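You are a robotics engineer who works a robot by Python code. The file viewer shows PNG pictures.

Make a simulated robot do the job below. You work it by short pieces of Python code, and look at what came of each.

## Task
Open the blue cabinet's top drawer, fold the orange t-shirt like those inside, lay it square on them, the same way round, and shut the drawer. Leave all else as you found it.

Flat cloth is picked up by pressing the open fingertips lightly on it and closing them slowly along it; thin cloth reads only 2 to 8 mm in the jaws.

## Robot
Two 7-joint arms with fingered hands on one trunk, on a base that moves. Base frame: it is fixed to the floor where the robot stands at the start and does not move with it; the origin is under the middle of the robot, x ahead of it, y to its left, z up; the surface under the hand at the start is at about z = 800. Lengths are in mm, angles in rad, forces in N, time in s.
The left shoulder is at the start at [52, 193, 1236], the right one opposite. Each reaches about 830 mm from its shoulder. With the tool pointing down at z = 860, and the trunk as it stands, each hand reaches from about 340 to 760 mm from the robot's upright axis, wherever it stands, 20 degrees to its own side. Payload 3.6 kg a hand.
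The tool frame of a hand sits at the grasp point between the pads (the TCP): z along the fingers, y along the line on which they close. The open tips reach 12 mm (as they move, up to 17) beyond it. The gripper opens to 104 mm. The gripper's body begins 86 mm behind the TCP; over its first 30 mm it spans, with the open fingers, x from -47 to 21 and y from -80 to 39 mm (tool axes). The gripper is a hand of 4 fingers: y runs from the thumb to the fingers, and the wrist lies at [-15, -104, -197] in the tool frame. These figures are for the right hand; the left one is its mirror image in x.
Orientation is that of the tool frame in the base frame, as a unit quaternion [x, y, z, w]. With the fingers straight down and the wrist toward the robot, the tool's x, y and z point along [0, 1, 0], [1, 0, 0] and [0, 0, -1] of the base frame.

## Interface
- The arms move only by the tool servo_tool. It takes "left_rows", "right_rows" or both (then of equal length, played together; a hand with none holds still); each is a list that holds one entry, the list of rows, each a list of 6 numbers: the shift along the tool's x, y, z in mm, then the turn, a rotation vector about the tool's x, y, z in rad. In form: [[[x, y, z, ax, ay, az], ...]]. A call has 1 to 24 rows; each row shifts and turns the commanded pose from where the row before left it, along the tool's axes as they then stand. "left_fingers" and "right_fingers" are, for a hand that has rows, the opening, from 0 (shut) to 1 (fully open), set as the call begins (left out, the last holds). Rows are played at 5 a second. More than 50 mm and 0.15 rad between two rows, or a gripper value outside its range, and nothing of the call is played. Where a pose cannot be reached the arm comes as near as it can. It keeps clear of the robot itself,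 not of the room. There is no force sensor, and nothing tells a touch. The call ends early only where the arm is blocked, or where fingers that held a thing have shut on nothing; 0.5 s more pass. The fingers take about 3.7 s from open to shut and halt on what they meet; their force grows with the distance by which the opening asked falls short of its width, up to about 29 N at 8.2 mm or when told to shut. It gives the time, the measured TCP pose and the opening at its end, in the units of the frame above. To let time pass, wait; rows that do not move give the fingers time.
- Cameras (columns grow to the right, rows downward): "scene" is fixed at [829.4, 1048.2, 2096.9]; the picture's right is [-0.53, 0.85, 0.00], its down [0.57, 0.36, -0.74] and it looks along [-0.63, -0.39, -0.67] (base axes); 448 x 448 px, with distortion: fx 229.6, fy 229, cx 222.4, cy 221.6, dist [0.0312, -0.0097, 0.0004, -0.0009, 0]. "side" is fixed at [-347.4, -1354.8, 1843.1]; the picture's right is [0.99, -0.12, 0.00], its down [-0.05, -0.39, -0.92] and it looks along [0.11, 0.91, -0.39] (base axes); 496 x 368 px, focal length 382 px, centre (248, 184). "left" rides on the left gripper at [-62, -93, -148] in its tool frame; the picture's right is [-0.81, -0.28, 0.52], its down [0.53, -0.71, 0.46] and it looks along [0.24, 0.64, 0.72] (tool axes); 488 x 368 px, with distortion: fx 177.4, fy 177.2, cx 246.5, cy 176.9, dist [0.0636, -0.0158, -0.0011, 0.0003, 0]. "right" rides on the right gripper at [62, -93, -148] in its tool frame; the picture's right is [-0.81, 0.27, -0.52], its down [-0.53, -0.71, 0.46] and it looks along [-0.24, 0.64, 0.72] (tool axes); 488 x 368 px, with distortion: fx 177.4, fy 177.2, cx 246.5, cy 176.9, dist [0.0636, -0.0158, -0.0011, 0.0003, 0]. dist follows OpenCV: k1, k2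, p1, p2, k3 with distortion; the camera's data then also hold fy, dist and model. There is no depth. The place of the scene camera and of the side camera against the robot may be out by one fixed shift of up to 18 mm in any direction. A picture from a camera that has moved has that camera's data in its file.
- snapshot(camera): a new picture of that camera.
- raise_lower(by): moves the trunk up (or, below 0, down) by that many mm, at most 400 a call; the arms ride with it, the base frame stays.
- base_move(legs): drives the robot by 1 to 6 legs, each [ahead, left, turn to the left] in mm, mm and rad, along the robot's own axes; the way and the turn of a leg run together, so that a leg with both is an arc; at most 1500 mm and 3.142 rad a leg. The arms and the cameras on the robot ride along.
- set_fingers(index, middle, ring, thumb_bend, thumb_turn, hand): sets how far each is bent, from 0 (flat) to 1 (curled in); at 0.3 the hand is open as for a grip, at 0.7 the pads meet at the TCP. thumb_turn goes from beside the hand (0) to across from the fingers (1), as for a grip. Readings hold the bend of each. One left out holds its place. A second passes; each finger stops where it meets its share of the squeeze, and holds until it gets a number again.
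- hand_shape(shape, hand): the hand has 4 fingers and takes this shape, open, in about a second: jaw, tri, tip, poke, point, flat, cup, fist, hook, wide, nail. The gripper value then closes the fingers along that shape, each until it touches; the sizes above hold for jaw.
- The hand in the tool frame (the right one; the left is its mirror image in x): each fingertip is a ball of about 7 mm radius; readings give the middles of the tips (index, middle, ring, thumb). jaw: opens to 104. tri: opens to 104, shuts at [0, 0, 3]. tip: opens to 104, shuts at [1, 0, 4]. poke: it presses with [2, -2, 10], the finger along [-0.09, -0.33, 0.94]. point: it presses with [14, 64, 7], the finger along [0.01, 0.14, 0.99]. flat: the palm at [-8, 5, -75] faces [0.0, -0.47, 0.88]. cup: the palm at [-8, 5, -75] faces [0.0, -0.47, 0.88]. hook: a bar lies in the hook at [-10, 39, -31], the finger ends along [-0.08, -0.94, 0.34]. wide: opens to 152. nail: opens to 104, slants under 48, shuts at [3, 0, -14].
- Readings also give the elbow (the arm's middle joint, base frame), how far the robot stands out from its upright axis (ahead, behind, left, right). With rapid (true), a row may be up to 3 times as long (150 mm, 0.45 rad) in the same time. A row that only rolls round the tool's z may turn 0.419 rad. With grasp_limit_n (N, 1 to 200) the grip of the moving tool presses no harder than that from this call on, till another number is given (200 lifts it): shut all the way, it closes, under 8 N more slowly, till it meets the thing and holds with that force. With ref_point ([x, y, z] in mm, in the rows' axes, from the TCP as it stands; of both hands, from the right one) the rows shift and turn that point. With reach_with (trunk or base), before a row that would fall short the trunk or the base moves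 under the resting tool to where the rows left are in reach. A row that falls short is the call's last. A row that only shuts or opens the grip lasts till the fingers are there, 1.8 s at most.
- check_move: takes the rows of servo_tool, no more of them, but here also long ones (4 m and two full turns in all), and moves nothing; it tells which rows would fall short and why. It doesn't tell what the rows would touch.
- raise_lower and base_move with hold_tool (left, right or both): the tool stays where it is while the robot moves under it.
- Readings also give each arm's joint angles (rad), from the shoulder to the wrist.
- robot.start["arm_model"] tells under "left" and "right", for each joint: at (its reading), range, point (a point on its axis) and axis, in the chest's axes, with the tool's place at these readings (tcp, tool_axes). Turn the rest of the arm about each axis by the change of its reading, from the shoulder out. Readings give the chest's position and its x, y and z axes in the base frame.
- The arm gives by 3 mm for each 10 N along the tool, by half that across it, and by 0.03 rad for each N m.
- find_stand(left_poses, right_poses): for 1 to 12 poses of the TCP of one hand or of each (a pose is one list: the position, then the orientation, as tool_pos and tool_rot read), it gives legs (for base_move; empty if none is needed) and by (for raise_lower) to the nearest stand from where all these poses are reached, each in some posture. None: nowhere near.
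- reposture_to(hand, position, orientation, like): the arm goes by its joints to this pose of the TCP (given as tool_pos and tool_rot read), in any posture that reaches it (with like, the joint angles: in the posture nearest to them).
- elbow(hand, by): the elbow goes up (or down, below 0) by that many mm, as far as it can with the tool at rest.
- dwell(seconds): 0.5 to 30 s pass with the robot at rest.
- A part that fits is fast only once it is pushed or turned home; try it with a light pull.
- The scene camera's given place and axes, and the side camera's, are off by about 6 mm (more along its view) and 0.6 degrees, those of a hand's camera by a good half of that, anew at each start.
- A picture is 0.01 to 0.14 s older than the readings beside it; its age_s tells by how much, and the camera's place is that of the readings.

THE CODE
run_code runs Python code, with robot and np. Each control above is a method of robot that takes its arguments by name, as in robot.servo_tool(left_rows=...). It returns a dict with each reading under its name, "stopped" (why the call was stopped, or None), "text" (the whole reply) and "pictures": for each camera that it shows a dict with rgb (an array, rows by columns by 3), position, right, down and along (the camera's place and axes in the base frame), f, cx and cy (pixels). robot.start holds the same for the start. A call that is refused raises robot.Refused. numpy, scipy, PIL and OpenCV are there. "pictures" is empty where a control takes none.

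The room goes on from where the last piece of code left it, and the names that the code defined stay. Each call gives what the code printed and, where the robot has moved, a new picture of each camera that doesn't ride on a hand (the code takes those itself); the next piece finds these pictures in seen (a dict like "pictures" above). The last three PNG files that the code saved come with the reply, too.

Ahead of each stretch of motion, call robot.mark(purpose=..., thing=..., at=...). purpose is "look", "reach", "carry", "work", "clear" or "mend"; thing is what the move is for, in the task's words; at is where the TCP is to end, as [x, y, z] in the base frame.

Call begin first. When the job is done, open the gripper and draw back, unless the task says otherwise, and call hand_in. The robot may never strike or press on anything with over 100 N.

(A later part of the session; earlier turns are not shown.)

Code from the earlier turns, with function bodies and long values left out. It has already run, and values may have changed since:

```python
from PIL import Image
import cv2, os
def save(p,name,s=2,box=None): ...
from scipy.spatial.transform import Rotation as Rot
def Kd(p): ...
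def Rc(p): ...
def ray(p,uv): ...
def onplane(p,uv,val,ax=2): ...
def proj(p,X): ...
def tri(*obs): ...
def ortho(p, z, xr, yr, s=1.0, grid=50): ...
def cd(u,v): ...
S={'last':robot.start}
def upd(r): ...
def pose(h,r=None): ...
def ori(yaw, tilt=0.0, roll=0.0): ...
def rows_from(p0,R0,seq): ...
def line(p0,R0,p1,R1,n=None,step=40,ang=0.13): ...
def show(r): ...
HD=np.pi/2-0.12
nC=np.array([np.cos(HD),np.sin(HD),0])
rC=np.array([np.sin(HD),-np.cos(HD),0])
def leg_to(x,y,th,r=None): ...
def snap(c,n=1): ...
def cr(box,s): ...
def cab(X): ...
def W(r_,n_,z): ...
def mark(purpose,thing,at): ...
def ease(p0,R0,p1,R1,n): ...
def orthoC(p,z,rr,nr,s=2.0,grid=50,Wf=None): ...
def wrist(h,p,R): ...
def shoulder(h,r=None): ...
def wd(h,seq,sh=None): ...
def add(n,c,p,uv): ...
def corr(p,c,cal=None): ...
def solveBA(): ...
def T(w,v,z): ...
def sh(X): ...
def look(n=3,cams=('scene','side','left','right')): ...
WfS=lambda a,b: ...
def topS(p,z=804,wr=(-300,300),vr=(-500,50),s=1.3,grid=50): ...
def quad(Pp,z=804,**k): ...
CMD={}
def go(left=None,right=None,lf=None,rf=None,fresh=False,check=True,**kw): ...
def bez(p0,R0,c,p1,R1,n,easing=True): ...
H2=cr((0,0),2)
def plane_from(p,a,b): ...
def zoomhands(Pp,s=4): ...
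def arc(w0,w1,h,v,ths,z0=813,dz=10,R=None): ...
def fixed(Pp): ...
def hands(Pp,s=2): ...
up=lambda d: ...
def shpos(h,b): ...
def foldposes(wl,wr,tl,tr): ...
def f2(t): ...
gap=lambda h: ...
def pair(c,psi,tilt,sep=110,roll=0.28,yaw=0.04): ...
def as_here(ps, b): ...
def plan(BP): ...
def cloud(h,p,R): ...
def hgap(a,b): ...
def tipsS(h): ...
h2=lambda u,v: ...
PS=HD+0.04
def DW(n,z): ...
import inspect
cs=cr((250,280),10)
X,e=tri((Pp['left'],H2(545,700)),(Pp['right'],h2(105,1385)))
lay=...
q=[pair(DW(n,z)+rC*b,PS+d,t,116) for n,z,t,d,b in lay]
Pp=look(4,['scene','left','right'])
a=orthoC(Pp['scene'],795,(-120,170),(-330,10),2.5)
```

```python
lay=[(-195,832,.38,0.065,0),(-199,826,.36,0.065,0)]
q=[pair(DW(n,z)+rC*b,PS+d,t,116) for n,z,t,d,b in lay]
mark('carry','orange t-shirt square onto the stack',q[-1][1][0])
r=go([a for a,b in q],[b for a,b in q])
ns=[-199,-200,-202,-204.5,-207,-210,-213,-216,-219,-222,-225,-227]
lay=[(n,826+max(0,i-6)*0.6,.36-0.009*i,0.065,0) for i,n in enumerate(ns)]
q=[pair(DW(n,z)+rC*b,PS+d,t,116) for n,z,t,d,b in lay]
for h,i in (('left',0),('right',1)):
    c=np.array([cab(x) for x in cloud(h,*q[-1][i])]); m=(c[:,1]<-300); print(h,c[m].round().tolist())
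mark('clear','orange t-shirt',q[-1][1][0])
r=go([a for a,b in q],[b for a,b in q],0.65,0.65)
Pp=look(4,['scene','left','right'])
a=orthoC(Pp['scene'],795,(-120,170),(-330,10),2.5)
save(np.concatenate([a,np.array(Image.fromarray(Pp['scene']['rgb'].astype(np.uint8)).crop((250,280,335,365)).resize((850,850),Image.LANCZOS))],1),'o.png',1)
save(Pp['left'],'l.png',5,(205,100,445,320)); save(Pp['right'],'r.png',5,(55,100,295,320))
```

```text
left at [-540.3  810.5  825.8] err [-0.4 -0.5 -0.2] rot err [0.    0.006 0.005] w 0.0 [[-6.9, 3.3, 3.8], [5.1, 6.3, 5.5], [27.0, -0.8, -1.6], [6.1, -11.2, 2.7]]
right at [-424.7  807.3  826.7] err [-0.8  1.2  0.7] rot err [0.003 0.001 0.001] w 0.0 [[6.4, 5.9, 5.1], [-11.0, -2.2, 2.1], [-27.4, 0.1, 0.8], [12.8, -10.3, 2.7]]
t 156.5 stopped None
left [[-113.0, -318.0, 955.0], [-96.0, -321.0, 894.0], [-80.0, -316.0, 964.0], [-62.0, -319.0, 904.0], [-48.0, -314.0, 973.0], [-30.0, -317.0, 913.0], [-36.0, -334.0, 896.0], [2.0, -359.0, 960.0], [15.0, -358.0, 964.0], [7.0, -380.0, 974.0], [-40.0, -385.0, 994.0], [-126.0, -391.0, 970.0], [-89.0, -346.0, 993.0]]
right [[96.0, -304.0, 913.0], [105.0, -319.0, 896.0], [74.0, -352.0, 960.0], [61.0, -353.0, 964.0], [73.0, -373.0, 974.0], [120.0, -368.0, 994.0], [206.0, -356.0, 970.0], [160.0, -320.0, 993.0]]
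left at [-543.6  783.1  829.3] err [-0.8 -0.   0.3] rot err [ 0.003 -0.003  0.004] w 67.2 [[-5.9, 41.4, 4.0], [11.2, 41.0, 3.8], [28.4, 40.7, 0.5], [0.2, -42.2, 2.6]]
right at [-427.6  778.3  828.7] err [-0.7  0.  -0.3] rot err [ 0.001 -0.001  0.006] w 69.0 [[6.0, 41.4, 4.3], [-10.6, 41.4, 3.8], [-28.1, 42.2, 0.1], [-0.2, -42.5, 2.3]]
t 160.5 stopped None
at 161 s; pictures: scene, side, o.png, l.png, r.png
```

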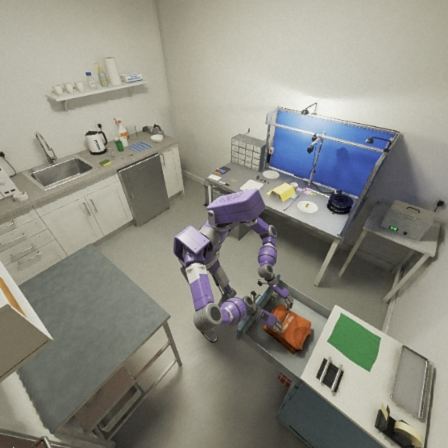

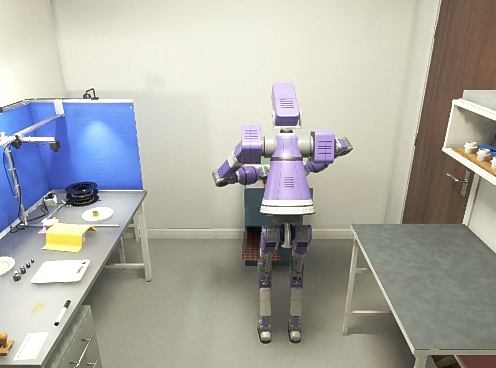

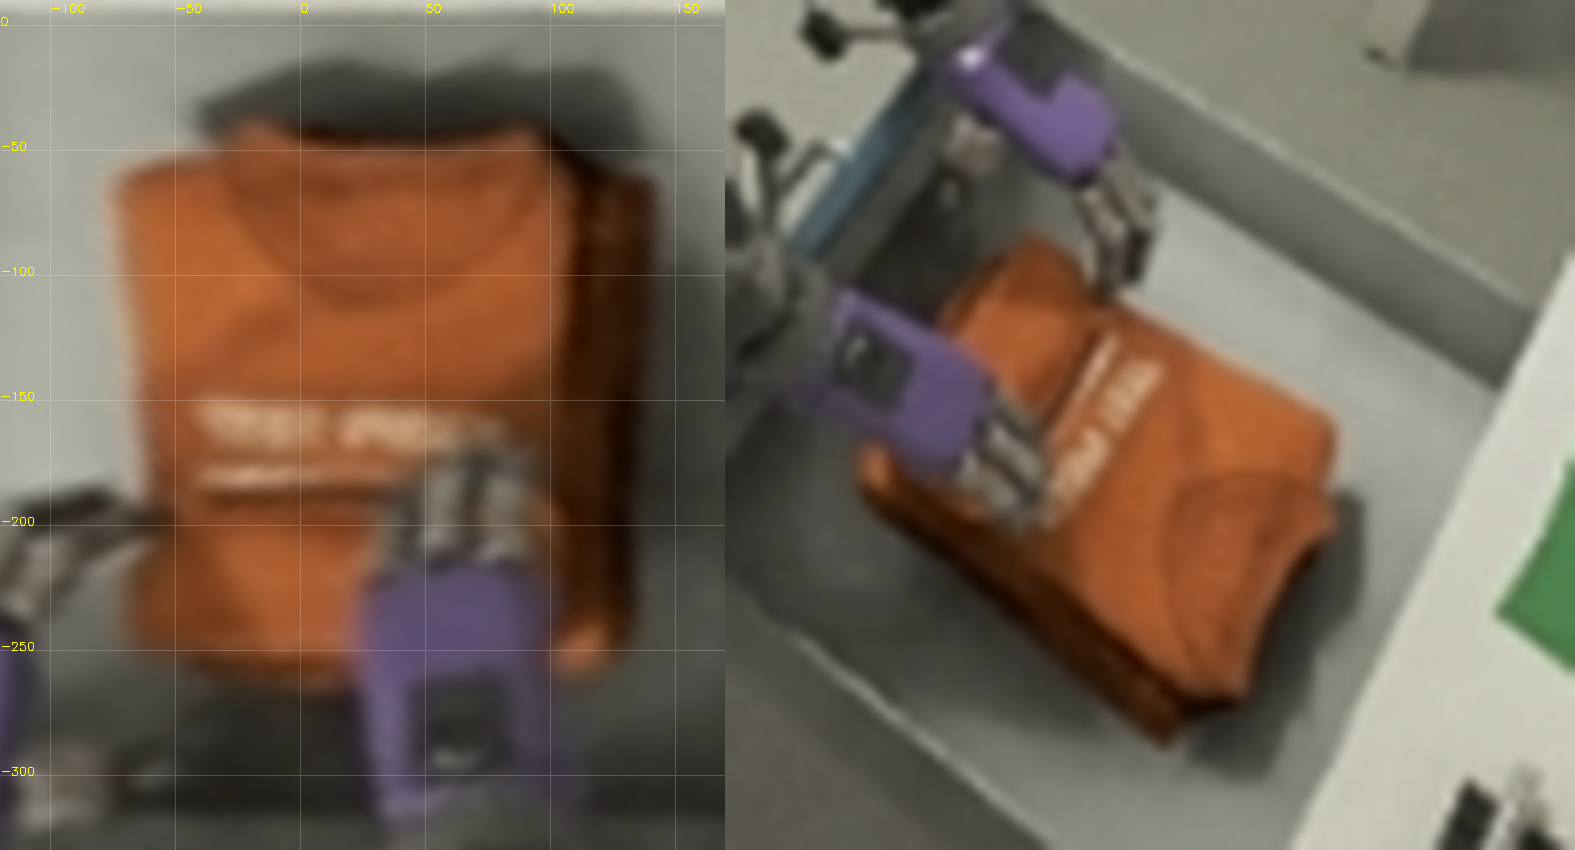

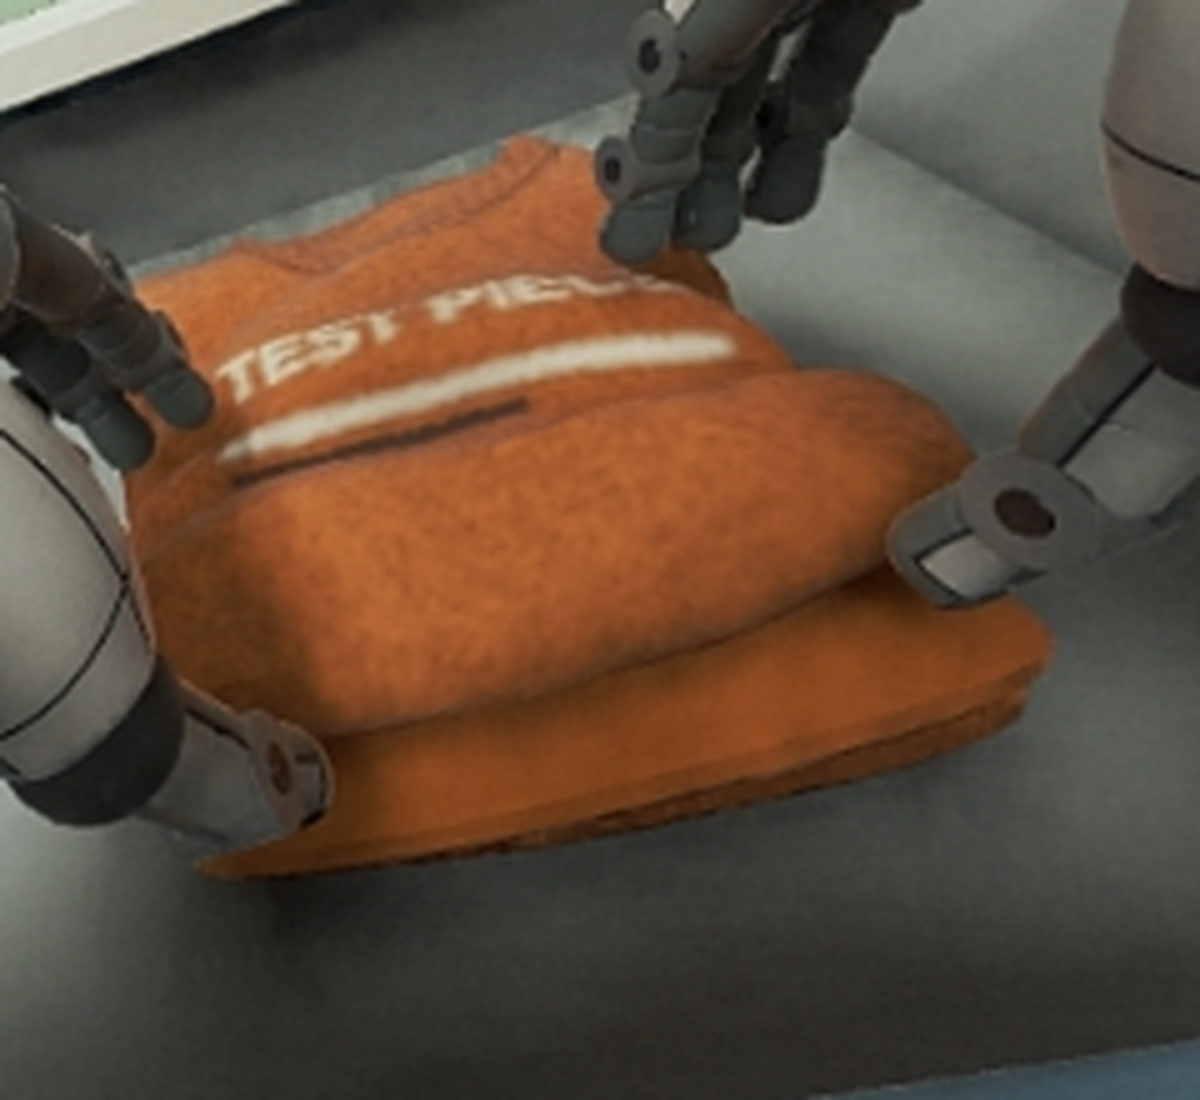

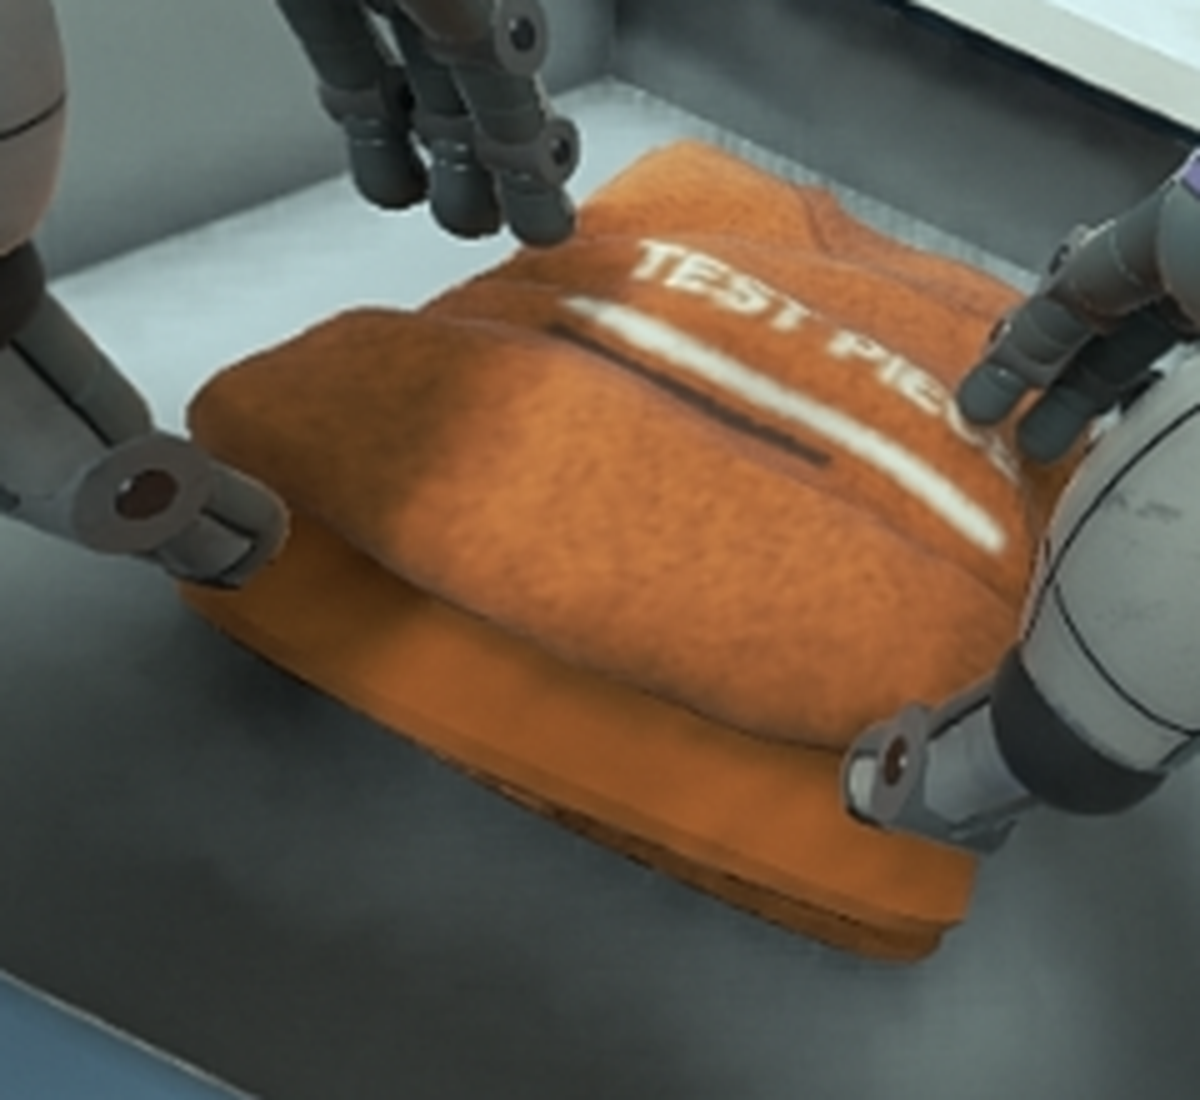

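```python
cl=cr((205,100),5); crr=cr((55,100),5)
pts={'collarL':((240,240),(822,190)),'collarR':((522,137),(1040,300)),'T1':((232,378),(655,250)),'P':((447,320),(838,352)),
'ulL':((228,452),(565,303)),'ulR':((732,347),(1000,545)),'darkL':((235,487),(548,328)),'darkR':((527,402),(828,463)),
'stackFL':((200,868),(185,598)),'stackFR':((1050,655),(965,918)),'stack dark':((545,838),(520,805))}
for k,(a,b) in pts.items():
    X,e=tri((Pp['left'],cl(*a)),(Pp['right'],crr(*b))); print(k,cab(X),e)
# dense stereo by plane sweep
def sweep(Pp,rr,nr,zs,s=1.0,win=13,cams=('left','right')):
    best=None
    sc=[]
    for z in zs:
        ims=[cv2.cvtColor(orthoC(Pp[c],z,rr,nr,s,grid=0),cv2.COLOR_RGB2GRAY).astype(np.float32) for c in cams]
        ims=[i-cv2.GaussianBlur(i,(0,0),3) for i in ims]
        a,b=ims
        f=lambda x:cv2.boxFilter(x,-1,(win,win))
        sc.append(f(a*b)/np.sqrt(f(a*a)*f(b*b)+1e-3))
    sc=np.array(sc); return np.array(zs)[sc.argmax(0)],sc.max(0)
Z,Q=sweep(Pp,(-90,130),(-280,-30),np.arange(755,835,2.0),1.0,17)
for n in range(-50,-271,-10):
    print(n,' '.join((f'{Z[-30-n,r+90]:4.0f}' if Q[-30-n,r+90]>0.55 else '   .') for r in range(-70,121,10)))
for h in ('left','right'):
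    p,R=pose(h); print(h,[cab(p+R.apply(t)).round().tolist() for t in S['last'][h+'_fingertips']])
```

```text
collarL [-19.4 -46.2 797.3] [0.3, 0.3]
collarR [  72.9 -106.2  828.2] [2.2, 2.2]
T1 [ -27.4 -153.9  814.8] [1.2, 1.2]
P [  31.5 -165.6  819.3] [0.5, 0.5]
ulL [ -31.  -185.9  814.4] [0.3, 0.3]
ulR [  89.1 -188.5  803.8] [0.5, 0.5]
darkL [ -32.  -190.9  808. ] [0.6, 0.6]
darkR [  42.4 -187.8  804.1] [0.1, 0.1]
stackFL [ -61.1 -258.6  762.5] [0.5, 0.5]
stackFR [ 112.  -253.7  766.2] [1.4, 1.4]
stack dark [  13.6 -255.1  733.3] [0.7, 0.7]
-50    .    .  809  755  809    .    .  809  809  795  809  809  809  805    .    .    .    .    .    .
-60    .    .  809  815  763  815    .  815  815  795    .  813  799  809    .    .    .    .    .    .
-70    .    .    .  809  769    .  817  819  819  791  807  803  805  819    .    .    .  761    .    .
-80    .    .    .    .  825  809  805  825  803  809  807  807  809  819    .    .    .  763    .    .
-90    .  783    .  809  783  809  807  805  805  805    .    .  813    .    .    .    .    .    .    .
-100    .    .    .  757  809  807  807  805    .  755    .    .  813  831    .    .    .    .    .    .
-110    .    .    .    .  765  797  797  797  797  763  755  763  813    .    .  813    .    .    .    .
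-120  819    .    .    .  765  757  757  805  761  755  761  771  811    .    .  815  815    .    .    .
-130    .    .    .    .  773  773  783  809  815  815  769  813  809    .    .  801  801    .    .  777
-140  787  801    .  755  781  779  773  779  779  757  779  815  815    .    .    .    .    .  777  777
-150    .    .    .  765  765  819  781  789  789  769  787  787  819  785    .    .    .    .    .  777
-160  793  791    .  775  773  799  797  797  797  797  797  795  795  795  815    .  807  803    .    .
-170  795  795    .  807  783  783  807  805  821  821  821  797  797  801  801  799  801    .    .    .
-180    .    .    .  811  811  793  791  791  803  803  815  803  803  803  801  803  801    .    .    .
-190    .    .    .  811  807  801  801  801  801  803  803  803  803  803  803  803  803    .    .    .
-200    .    .    .  831  811  811  833  809  809  809  809  809    .  809  805  803  807    .    .    .
-210    .    .    .    .    .  815  815  815  813  817  817    .    .    .    .    .  809    .    .    .
-220    .    .    .  813  811  813  813  811  811  813  813  815  817  817  817  817    .    .    .    .
-230    .    .    .  811  811  761  809  809  809  809  811  813  761  817  819  819    .    .    .    .
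-240    .    .    .    .  809  759  765  767  757  761    .  809  757  815  815  817    .    .    .    .
-250    .    .    .    .    .  771  771  771  771  769  759  761  761  803    .  761    .    .    .    .
-260    .    .    .  755  755  755  755  759  787  787  799  773  783  807  785  781    .    .    .    .
-270    .    .  759  757  755  755  757  759    .  803  809    .  755  813    .    .    .    .    .    .
left [[-33.0, -192.0, 838.0], [-50.0, -194.0, 833.0], [-67.0, -196.0, 831.0], [-28.0, -273.0, 816.0]]
right [[71.0, -181.0, 837.0], [87.0, -179.0, 832.0], [105.0, -176.0, 831.0], [84.0, -262.0, 816.0]]
at 161 s; pictures: none, as the robot has not moved
```

```python
rows=[(-228,838,.255,116,.28),(-229,856,.24,120,.28),(-231,880,.22,132,.27),(-234,904,.19,150,.26),(-238,922,.16,168,.25),(-241,931,.14,178,.24)]
q=[pair(DW(n,z),PS+0.065*(1-(i+1)/6),t,s,ro) for i,(n,z,t,s,ro) in enumerate(rows)]
print(wd('left',[a for a,b in q]),wd('right',[b for a,b in q]))
mark('clear','orange t-shirt',q[-1][1][0])
r=go([a for a,b in q],[b for a,b in q])
Pp=look(4,['scene','left','right'])
a=orthoC(Pp['scene'],800,(-120,170),(-330,10),2.5)
save(np.concatenate([a,np.array(Image.fromarray(Pp['scene']['rgb'].astype(np.uint8)).crop((250,280,335,365)).resize((850,850),Image.LANCZOS))],1),'o.png',1)
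hands(Pp)
save(np.concatenate([orthoC(Pp[c],805,(-120,170),(-330,10),2.5) for c in ('left','right')],1),'o2.png',1)
```

```text
[374, 363, 347, 331, 321, 316] [381, 369, 353, 338, 326, 320]
left at [-575.4  776.6  931.8] err [-0.6  0.3  0.8] rot err [-0.004  0.003 -0.004] w 67.2 [[-5.9, 41.4, 4.0], [11.2, 41.0, 3.8], [28.4, 40.7, 0.5], [0.2, -42.2, 2.6]]
right at [-398.2  756.5  931.2] err [-0.4 -0.8  0.2] rot err [-0.001  0.004  0.001] w 69.0 [[6.0, 41.4, 4.3], [-10.6, 41.4, 3.8], [-28.1, 42.2, 0.1], [-0.2, -42.5, 2.3]]
t 162.2 stopped None
at 162 s; pictures: scene, side, o.png, hands.png, o2.png
```

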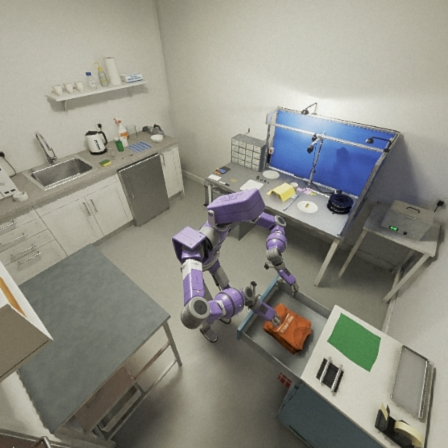

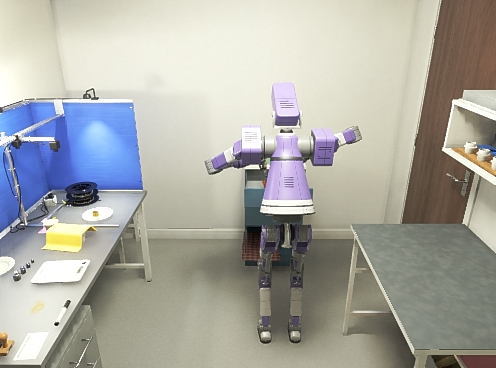

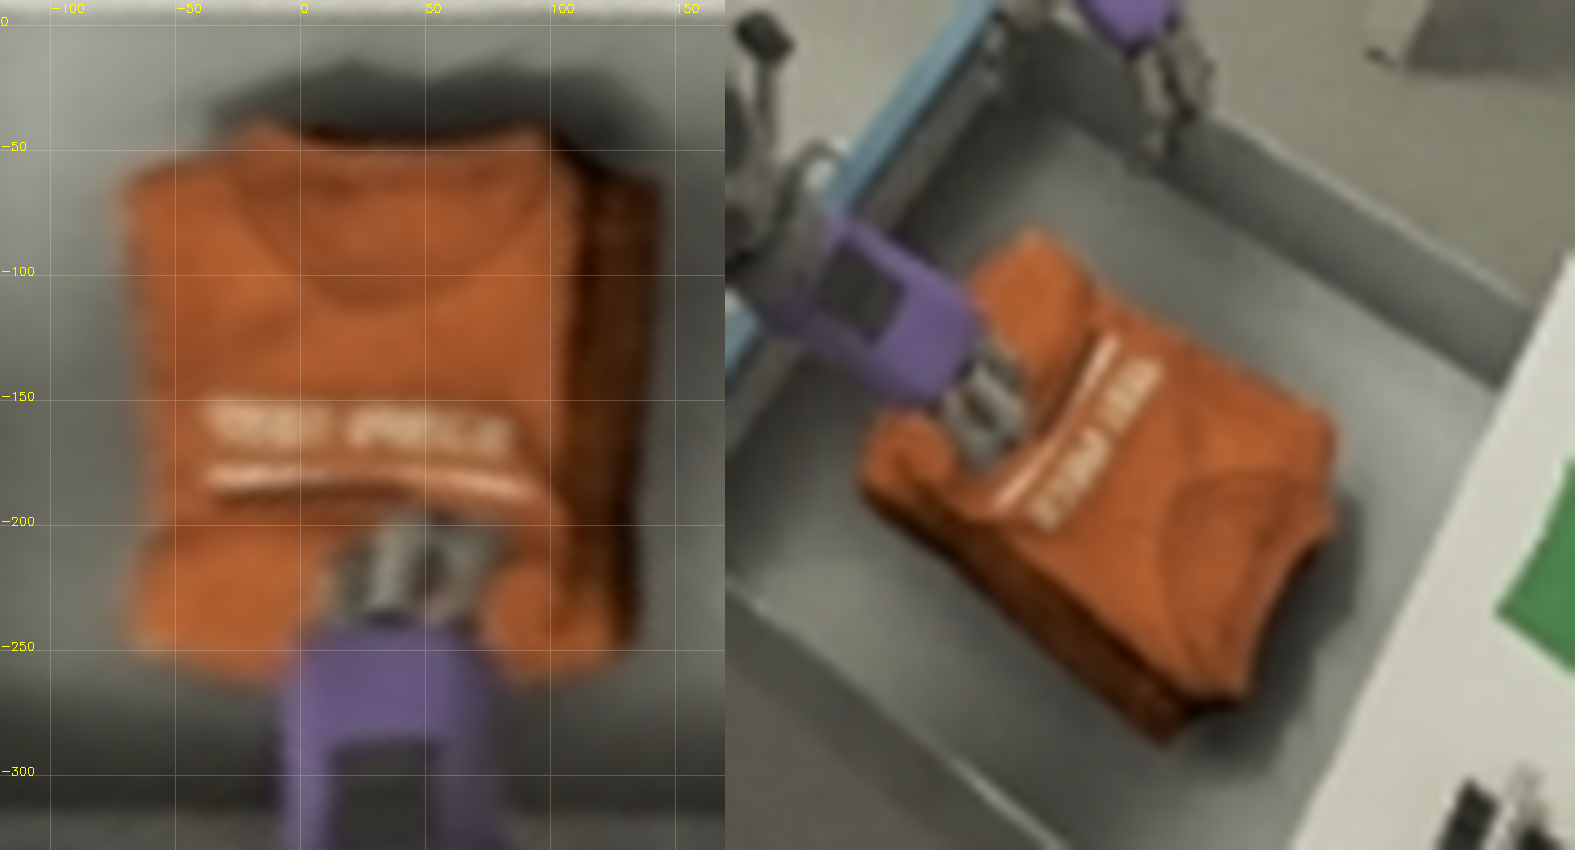

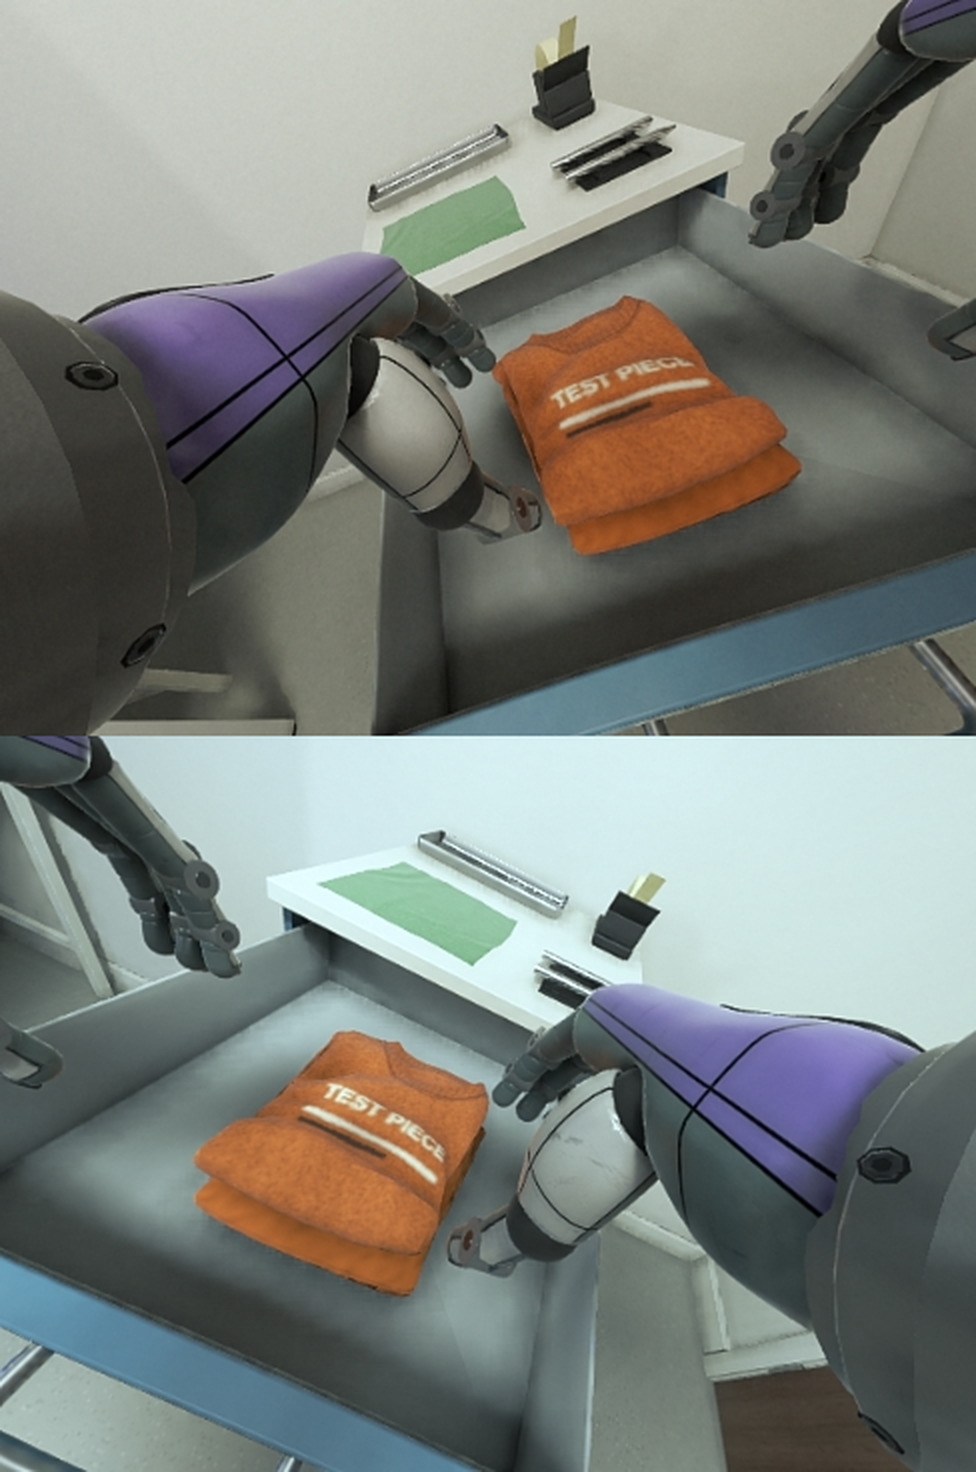

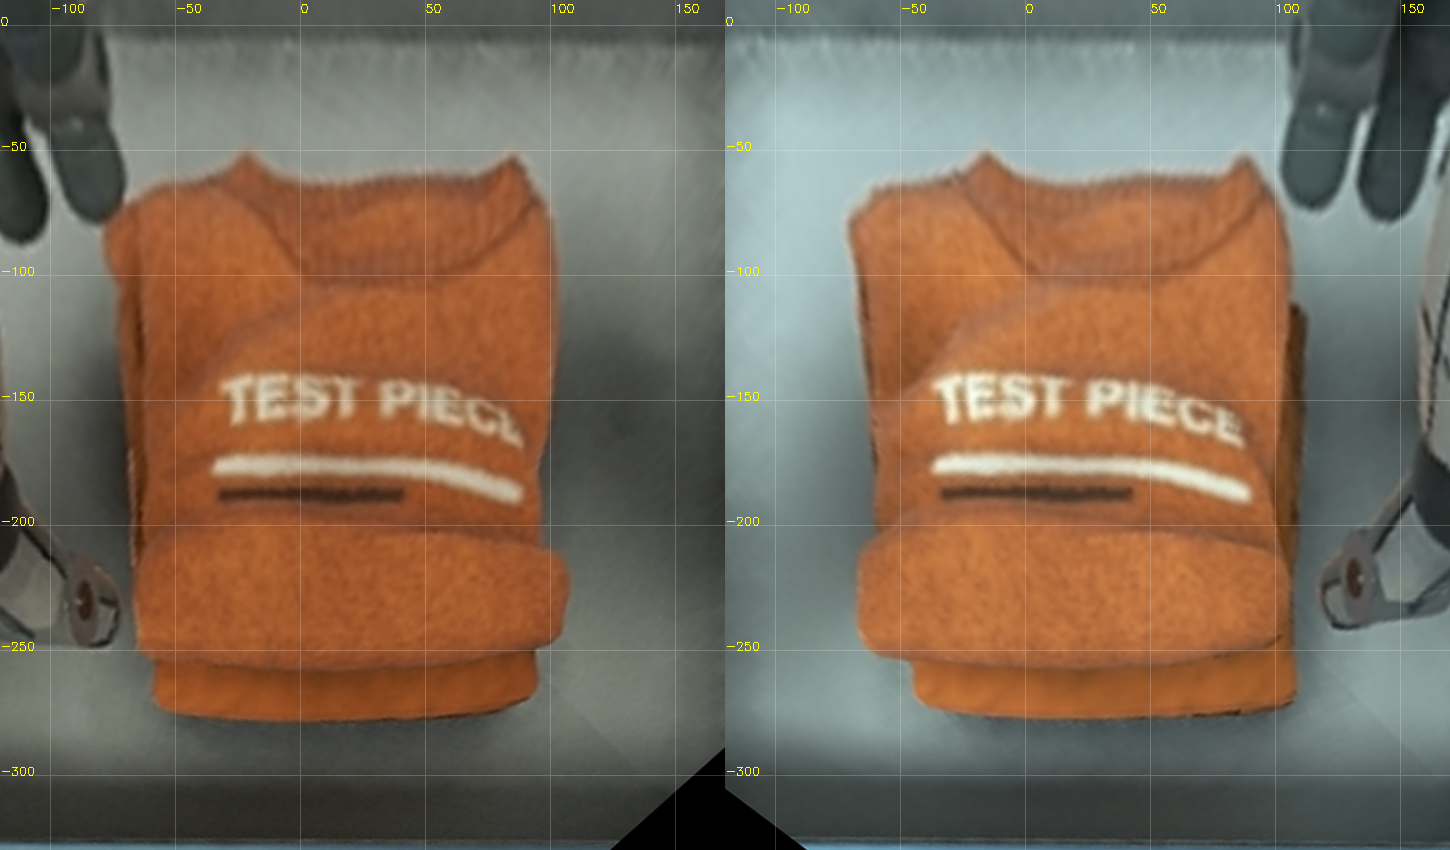

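```python
Pp=look(8,['scene','left','right'])
a=np.array(Image.fromarray(Pp['left']['rgb'].astype(np.uint8)).crop((235,135,415,290)).resize((900,775),Image.LANCZOS))
b=np.array(Image.fromarray(Pp['right']['rgb'].astype(np.uint8)).crop((85,135,265,290)).resize((900,775),Image.LANCZOS))
save(np.concatenate([a,b],1),'z.png',1)
Z,Q=sweep(Pp,(-90,130),(-280,-30),np.arange(750,845,2.0),1.0,19)
for n in range(-50,-271,-10):
    print(n,' '.join((f'{Z[-30-n,r+90]:4.0f}' if Q[-30-n,r+90]>0.5 else '   .') for r in range(-70,121,10)))
# cabinet top's front edge and drawer front, from the hand cameras
for k,(a,b) in {'top FR corner':((745,143),(640,965)),'drawer back R':((680,245),None),'top FL corner':(None,(268,878))}.items():
    if a: print(k,'L',cab(onplane(Pp['left'],H2(*a),883,2)))
    if b: print(k,'R',cab(onplane(Pp['right'],h2(*b),883,2)))
save(np.concatenate([orthoC(Pp[c],859,(-260,280),(-420,40),1.5) for c in ('left','right')],1),'o2.png',1)
print(S['last']['stands out'],S['last']['robot x, y, heading'],S['last']['right_joint angles'],S['last']['left_joint angles'])
print(cab(np.r_[S['last']['robot x, y, heading'][:2],0]), cab(shoulder('right')), cab(shoulder('left')), cab(S['last']['right_elbow']), cab(S['last']['left_elbow']))
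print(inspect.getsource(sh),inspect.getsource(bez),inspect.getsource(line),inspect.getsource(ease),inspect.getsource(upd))
```

```text
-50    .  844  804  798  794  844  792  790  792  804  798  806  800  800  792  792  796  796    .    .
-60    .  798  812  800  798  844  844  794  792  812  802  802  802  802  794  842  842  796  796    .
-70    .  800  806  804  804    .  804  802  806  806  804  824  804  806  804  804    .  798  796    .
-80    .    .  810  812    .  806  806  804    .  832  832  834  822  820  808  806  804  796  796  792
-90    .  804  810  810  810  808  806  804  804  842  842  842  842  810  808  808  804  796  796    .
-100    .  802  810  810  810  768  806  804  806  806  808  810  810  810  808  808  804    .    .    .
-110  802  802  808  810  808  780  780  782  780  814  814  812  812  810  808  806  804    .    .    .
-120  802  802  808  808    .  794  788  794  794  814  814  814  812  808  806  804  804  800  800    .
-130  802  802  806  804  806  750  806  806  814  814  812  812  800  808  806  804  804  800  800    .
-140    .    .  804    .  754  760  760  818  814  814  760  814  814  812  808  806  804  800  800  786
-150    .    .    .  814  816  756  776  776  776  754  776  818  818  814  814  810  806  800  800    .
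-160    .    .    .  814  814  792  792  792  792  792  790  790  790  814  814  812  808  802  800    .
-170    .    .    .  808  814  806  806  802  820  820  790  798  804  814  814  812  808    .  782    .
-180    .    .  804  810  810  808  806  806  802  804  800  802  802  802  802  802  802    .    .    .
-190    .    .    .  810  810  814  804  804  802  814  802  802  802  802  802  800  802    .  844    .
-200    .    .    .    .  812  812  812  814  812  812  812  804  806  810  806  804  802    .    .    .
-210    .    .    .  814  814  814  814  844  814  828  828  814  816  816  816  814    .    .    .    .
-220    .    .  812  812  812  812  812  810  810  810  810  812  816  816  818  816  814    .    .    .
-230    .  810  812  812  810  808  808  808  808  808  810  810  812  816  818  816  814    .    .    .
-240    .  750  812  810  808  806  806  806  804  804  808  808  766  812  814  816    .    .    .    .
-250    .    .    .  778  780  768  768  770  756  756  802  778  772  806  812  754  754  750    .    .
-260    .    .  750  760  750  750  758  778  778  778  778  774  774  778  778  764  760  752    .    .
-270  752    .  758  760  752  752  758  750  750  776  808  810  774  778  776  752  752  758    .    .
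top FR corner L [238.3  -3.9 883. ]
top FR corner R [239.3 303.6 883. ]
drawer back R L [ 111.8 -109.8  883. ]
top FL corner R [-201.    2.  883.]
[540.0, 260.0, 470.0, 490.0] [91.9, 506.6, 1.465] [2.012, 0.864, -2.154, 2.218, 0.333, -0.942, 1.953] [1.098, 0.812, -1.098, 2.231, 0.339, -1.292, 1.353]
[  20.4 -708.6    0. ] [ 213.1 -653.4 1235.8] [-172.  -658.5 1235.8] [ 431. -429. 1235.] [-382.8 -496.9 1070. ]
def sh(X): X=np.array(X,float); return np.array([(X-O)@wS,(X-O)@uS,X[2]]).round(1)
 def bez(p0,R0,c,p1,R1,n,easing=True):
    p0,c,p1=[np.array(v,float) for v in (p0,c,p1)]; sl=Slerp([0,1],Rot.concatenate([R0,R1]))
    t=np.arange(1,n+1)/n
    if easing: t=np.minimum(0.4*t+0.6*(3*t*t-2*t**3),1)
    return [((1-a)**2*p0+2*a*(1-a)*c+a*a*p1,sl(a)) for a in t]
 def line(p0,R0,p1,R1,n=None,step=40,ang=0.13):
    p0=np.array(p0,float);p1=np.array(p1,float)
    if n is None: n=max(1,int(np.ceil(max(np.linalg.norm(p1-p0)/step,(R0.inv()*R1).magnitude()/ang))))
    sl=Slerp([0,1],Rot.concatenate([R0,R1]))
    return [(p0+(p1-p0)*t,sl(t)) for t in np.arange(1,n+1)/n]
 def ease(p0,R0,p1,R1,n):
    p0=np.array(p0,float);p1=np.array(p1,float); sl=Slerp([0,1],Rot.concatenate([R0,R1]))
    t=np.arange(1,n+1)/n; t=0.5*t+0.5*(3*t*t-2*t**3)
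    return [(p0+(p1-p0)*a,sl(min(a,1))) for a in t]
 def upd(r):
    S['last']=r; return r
at 162 s; pictures: z.png, o2.png
```

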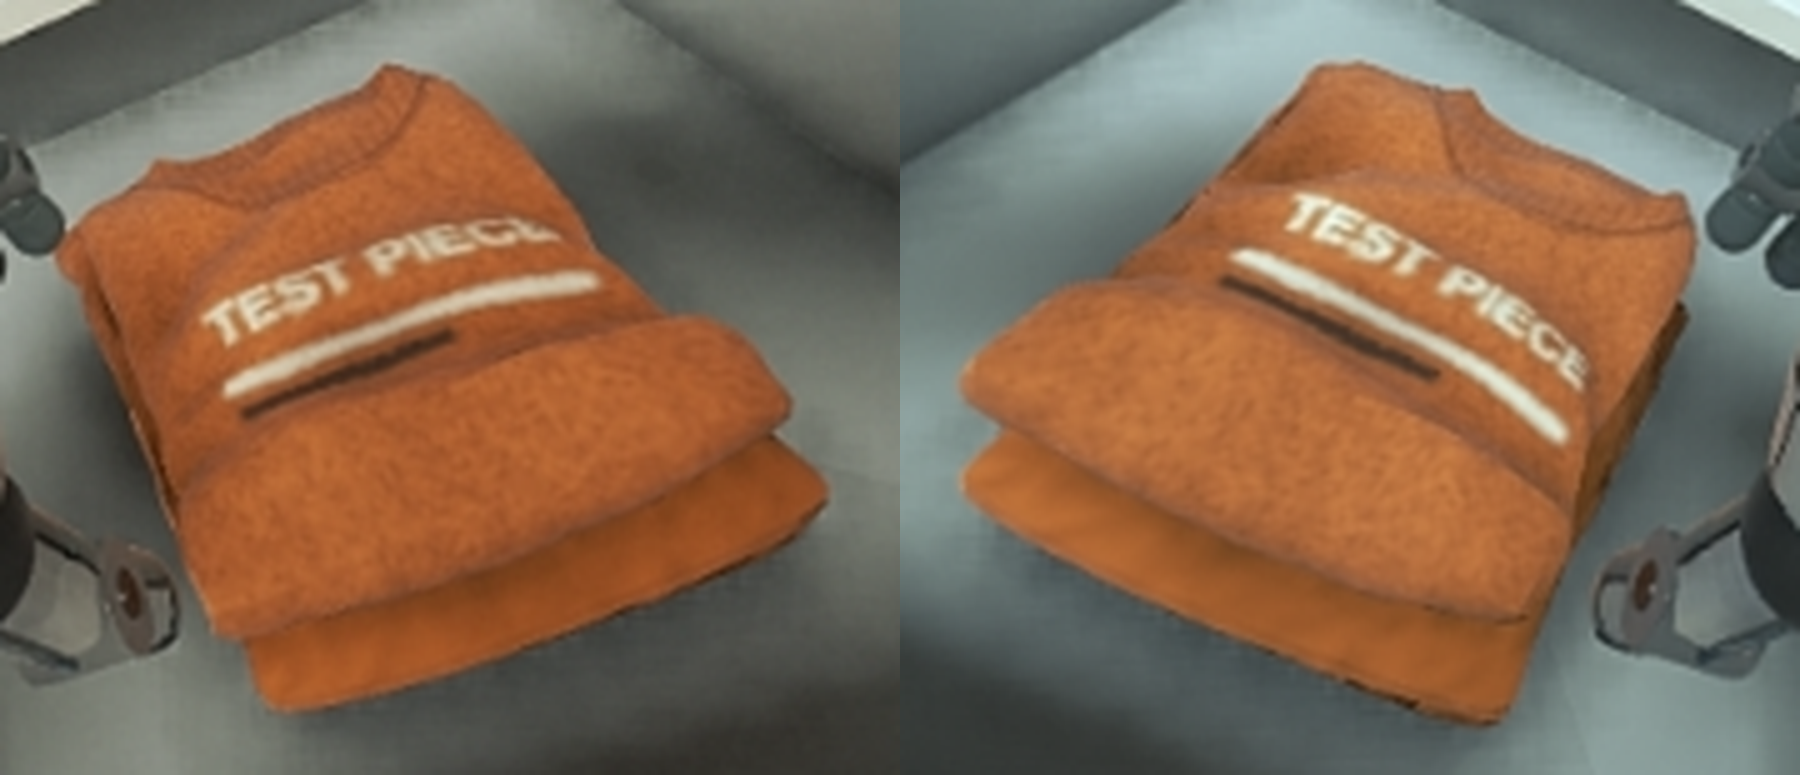

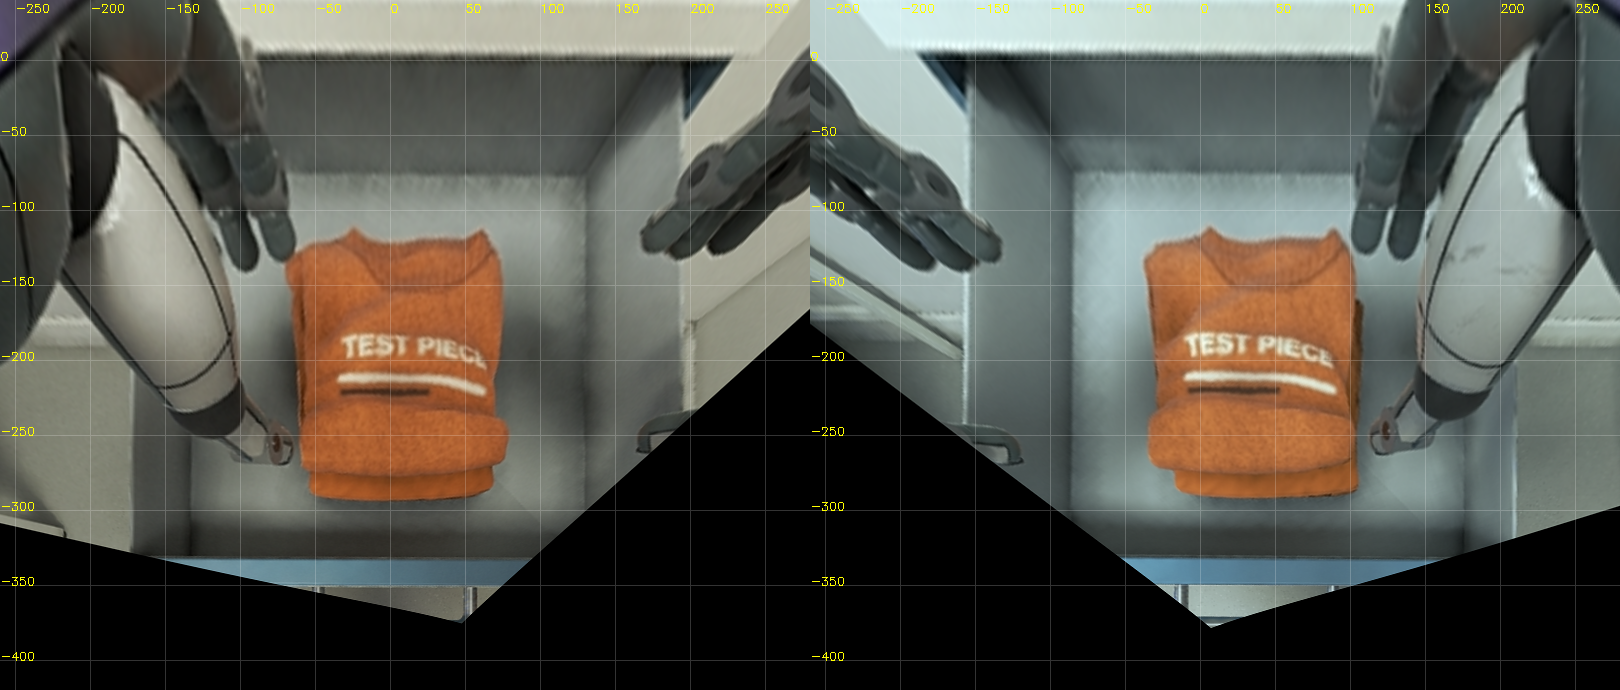

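```python
FM=[((x,y,z),rad) for x,dz in ((-6,0),(11,0),(28,-3.5)) for (y,z,rad) in ((41,4+dz,7),(48,-14+dz,8),(56,-35+dz,8))]
def pp(nf,dy,tilt,roll,rf=-122,zf=826):
    R=ori(HD+dy,tilt,roll)
    lead=max(R.apply(c)@nC+rad for c,rad in FM)
    m=R.apply([11,41,4])
    return W(rf-m@rC,nf-lead,zf-m[2]),R
def hcloud(h,p,R):
    q=np.array([c for c,_ in FM]+[(0,-42,2),(0,-55,-25),(0,-68,-50)],float)
    if h=='right': q[:,0]*=-1
    return np.array([cab(x) for x in np.r_[p+R.apply(q),cloud(h,p,R)]])
def dbox(c,lo,hi): return np.linalg.norm(np.maximum(0,np.maximum(np.array(lo)-c,c-np.array(hi))),axis=1).min()
def clear(h,p,R,nf=-350):
    c=hcloud(h,p,R)
    return [int(dbox(c,(-200,nf,727),(235,nf+18,859))),int(dbox(c,(-162,nf,730),(-150,0,859))),int(dbox(c,(-60,nf-42,770),(100,nf,785))),int(dbox(c,(-205,0,859),(240,400,885)))]
from scipy.interpolate import CubicSpline
from scipy.spatial.transform import RotationSpline
def spl(keys,ts,n,ez=0.5):
    P=CubicSpline(ts,np.array([k[0] for k in keys]),bc_type='natural'); Rs=RotationSpline(ts,Rot.concatenate([k[1] for k in keys]))
    t=np.arange(1,n+1)/n; t=np.minimum((1-ez)*t+ez*(3*t*t-2*t**3),1)*ts[-1]
    return [(P(a),Rs(a)) for a in t]
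pre=pp(-364,-0.7,0.55,-0.1)
keys=[CMD['left'],(W(-110,-315,918),ori(HD-0.33,0.32,-0.2)),(W(-146,-392,892),ori(HD-0.62,0.48,-0.15)),(W(-152,-418,850),ori(HD-0.7,0.54,-0.11)),pre]
app=spl(keys,[0,0.36,0.68,0.85,1],11)
print(cab(pre[0]))
for p,R in app: print(cab(p).round(),clear('left',p,R),wd('left',[(p,R)]),cab(wrist('left',p,R)).round())
t=np.arange(1,21)/20; e=0.25*t+0.75*(3*t*t-2*t**3)
push=[pp(-364+a*(364-6),-0.7+0.58*a,0.55+0.3*a,-0.1*(1-a)) for a in e]
for (p,R),a in list(zip(push,e))[::3]+[(push[-1],1)]: print(cab(p).round(),clear('left',p,R,max(-350,-364+a*358)),wd('left',[(p,R)]))
rest=(W(215,-262,962),ori(HD+0.3,0.55,0.15))
rseq=ease(*CMD['right'],*rest,11)
print(wd('right',rseq))
print(robot.check_move(left_rows=[rows_from(*CMD['left'],app)],right_rows=[rows_from(*CMD['right'],rseq)])['text'])
al=app+push[1::2]
print(robot.check_move(left_rows=[rows_from(*CMD['left'],al)])['text'])
print(np.abs(np.array(rows_from(*CMD['left'],app))).max(0))
```

```text
[-136.1 -417.2  809.2]
[ -71. -255.  929.] [70, 70, 144, 210] [306] [-134. -387. 1097.]
[ -81. -269.  926.] [59, 66, 136, 221] [294] [-152. -404. 1089.]
[ -93. -287.  922.] [49, 62, 131, 235] [282] [-173. -423. 1080.]
[-106. -309.  919.] [43, 56, 129, 254] [271] [-198. -446. 1069.]
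[-120. -335.  915.] [42, 46, 132, 277] [264] [-226. -471. 1057.]
[-134. -363.  908.] [53, 53, 135, 303] [266] [-254. -496. 1041.]
[-145. -389.  894.] [44, 44, 135, 327] [279] [-278. -519. 1018.]
[-152. -409.  871.] [23, 23, 118, 346] [301] [-293. -537.  988.]
[-151. -419.  846.] [5, 5, 96, 355] [323] [-295. -547.  958.]
[-144. -419.  825.] [6, 6, 74, 356] [339] [-288. -548.  937.]
[-136. -417.  809.] [4, 5, 57, 356] [351] [-280. -547.  921.]
[-136. -411.  809.] [0, 2, 57, 349] [353]
[-133. -370.  808.] [0, 1, 56, 311] [366]
[-129. -308.  806.] [0, 0, 55, 251] [392]
[-124. -233.  803.] [0, 0, 54, 182] [429]
[-120. -157.  801.] [0, 0, 53, 113] [475]
[-117.  -92.  799.] [0, 0, 52, 58] [520]
[-115.  -51.  798.] [0, 0, 52, 31] [551]
[-115.  -44.  798.] [0, 0, 52, 26] [556]
[316, 310, 304, 298, 293, 289, 286, 285, 285, 285, 286]
every row is in reach
left fingertips at the last pose, as now bent (base frame): [[1.0, 837.0, 828.0], [-11.0, 849.0, 827.0], [-24.0, 861.0, 828.0], [-52.0, 790.0, 786.0]]
right fingertips at the last pose, as now bent (base frame): [[328.0, 963.0, 980.0], [345.0, 966.0, 978.0], [362.0, 968.0, 979.0], [341.0, 892.0, 938.0]]
every row is in reach
left fingertips at the last pose, as now bent (base frame): [[50.0, 1210.0, 826.0], [33.0, 1215.0, 826.0], [16.0, 1216.0, 829.0], [31.0, 1158.0, 765.0]]
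[10.1238 31.7282 20.8539  0.0392  0.0262  0.1039]
at 162 s; pictures: scene, side
```

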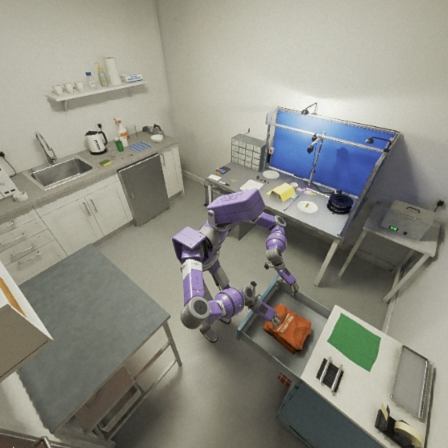

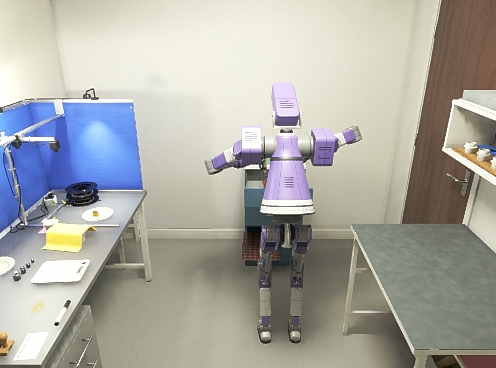

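```python
pre=pp(-372,-0.7,0.55,-0.1)
keys=[CMD['left'],(W(-110,-318,918),ori(HD-0.33,0.32,-0.2)),(W(-147,-398,894),ori(HD-0.62,0.48,-0.15)),(W(-153,-427,852),ori(HD-0.7,0.54,-0.11)),pre]
app=spl(keys,[0,0.36,0.68,0.85,1],12)
rseq=ease(*CMD['right'],*rest,12)
print([clear('left',p,R)[0] for p,R in app])
mark('reach',"blue cabinet's top drawer, to shut it",pre[0])
r=go(app,rseq)
Pp=look(3,['scene','side','left','right'])
save(Pp['scene'],'a.png',6,(200,220,370,400))
hands(Pp)
print(cab(r['left_elbow']),cab(r['right_elbow']),r['left_joint angles'])
```

```text
[70, 60, 51, 45, 42, 50, 55, 40, 21, 15, 14, 12]
left at [-672.7  608.2  809.5] err [-0.2  0.1  0.3] rot err [ 0.001 -0.001 -0.003] w 67.2 [[-5.9, 41.4, 4.0], [11.2, 41.0, 3.8], [28.4, 40.7, 0.5], [0.2, -42.2, 2.6]]
right at [-301.9  718.1  962.1] err [-0.7  0.1  0.1] rot err [-0.007  0.001  0.001] w 69.0 [[6.0, 41.4, 4.3], [-10.6, 41.4, 3.8], [-28.1, 42.2, 0.1], [-0.2, -42.5, 2.3]]
t 164.9 stopped None
[-462.4 -663.6 1118. ] [ 515. -575. 1210.] [0.239, 1.269, -1.044, 2.105, -1.759, -0.417, 2.513]
at 165 s; pictures: scene, side, a.png, hands.png
```

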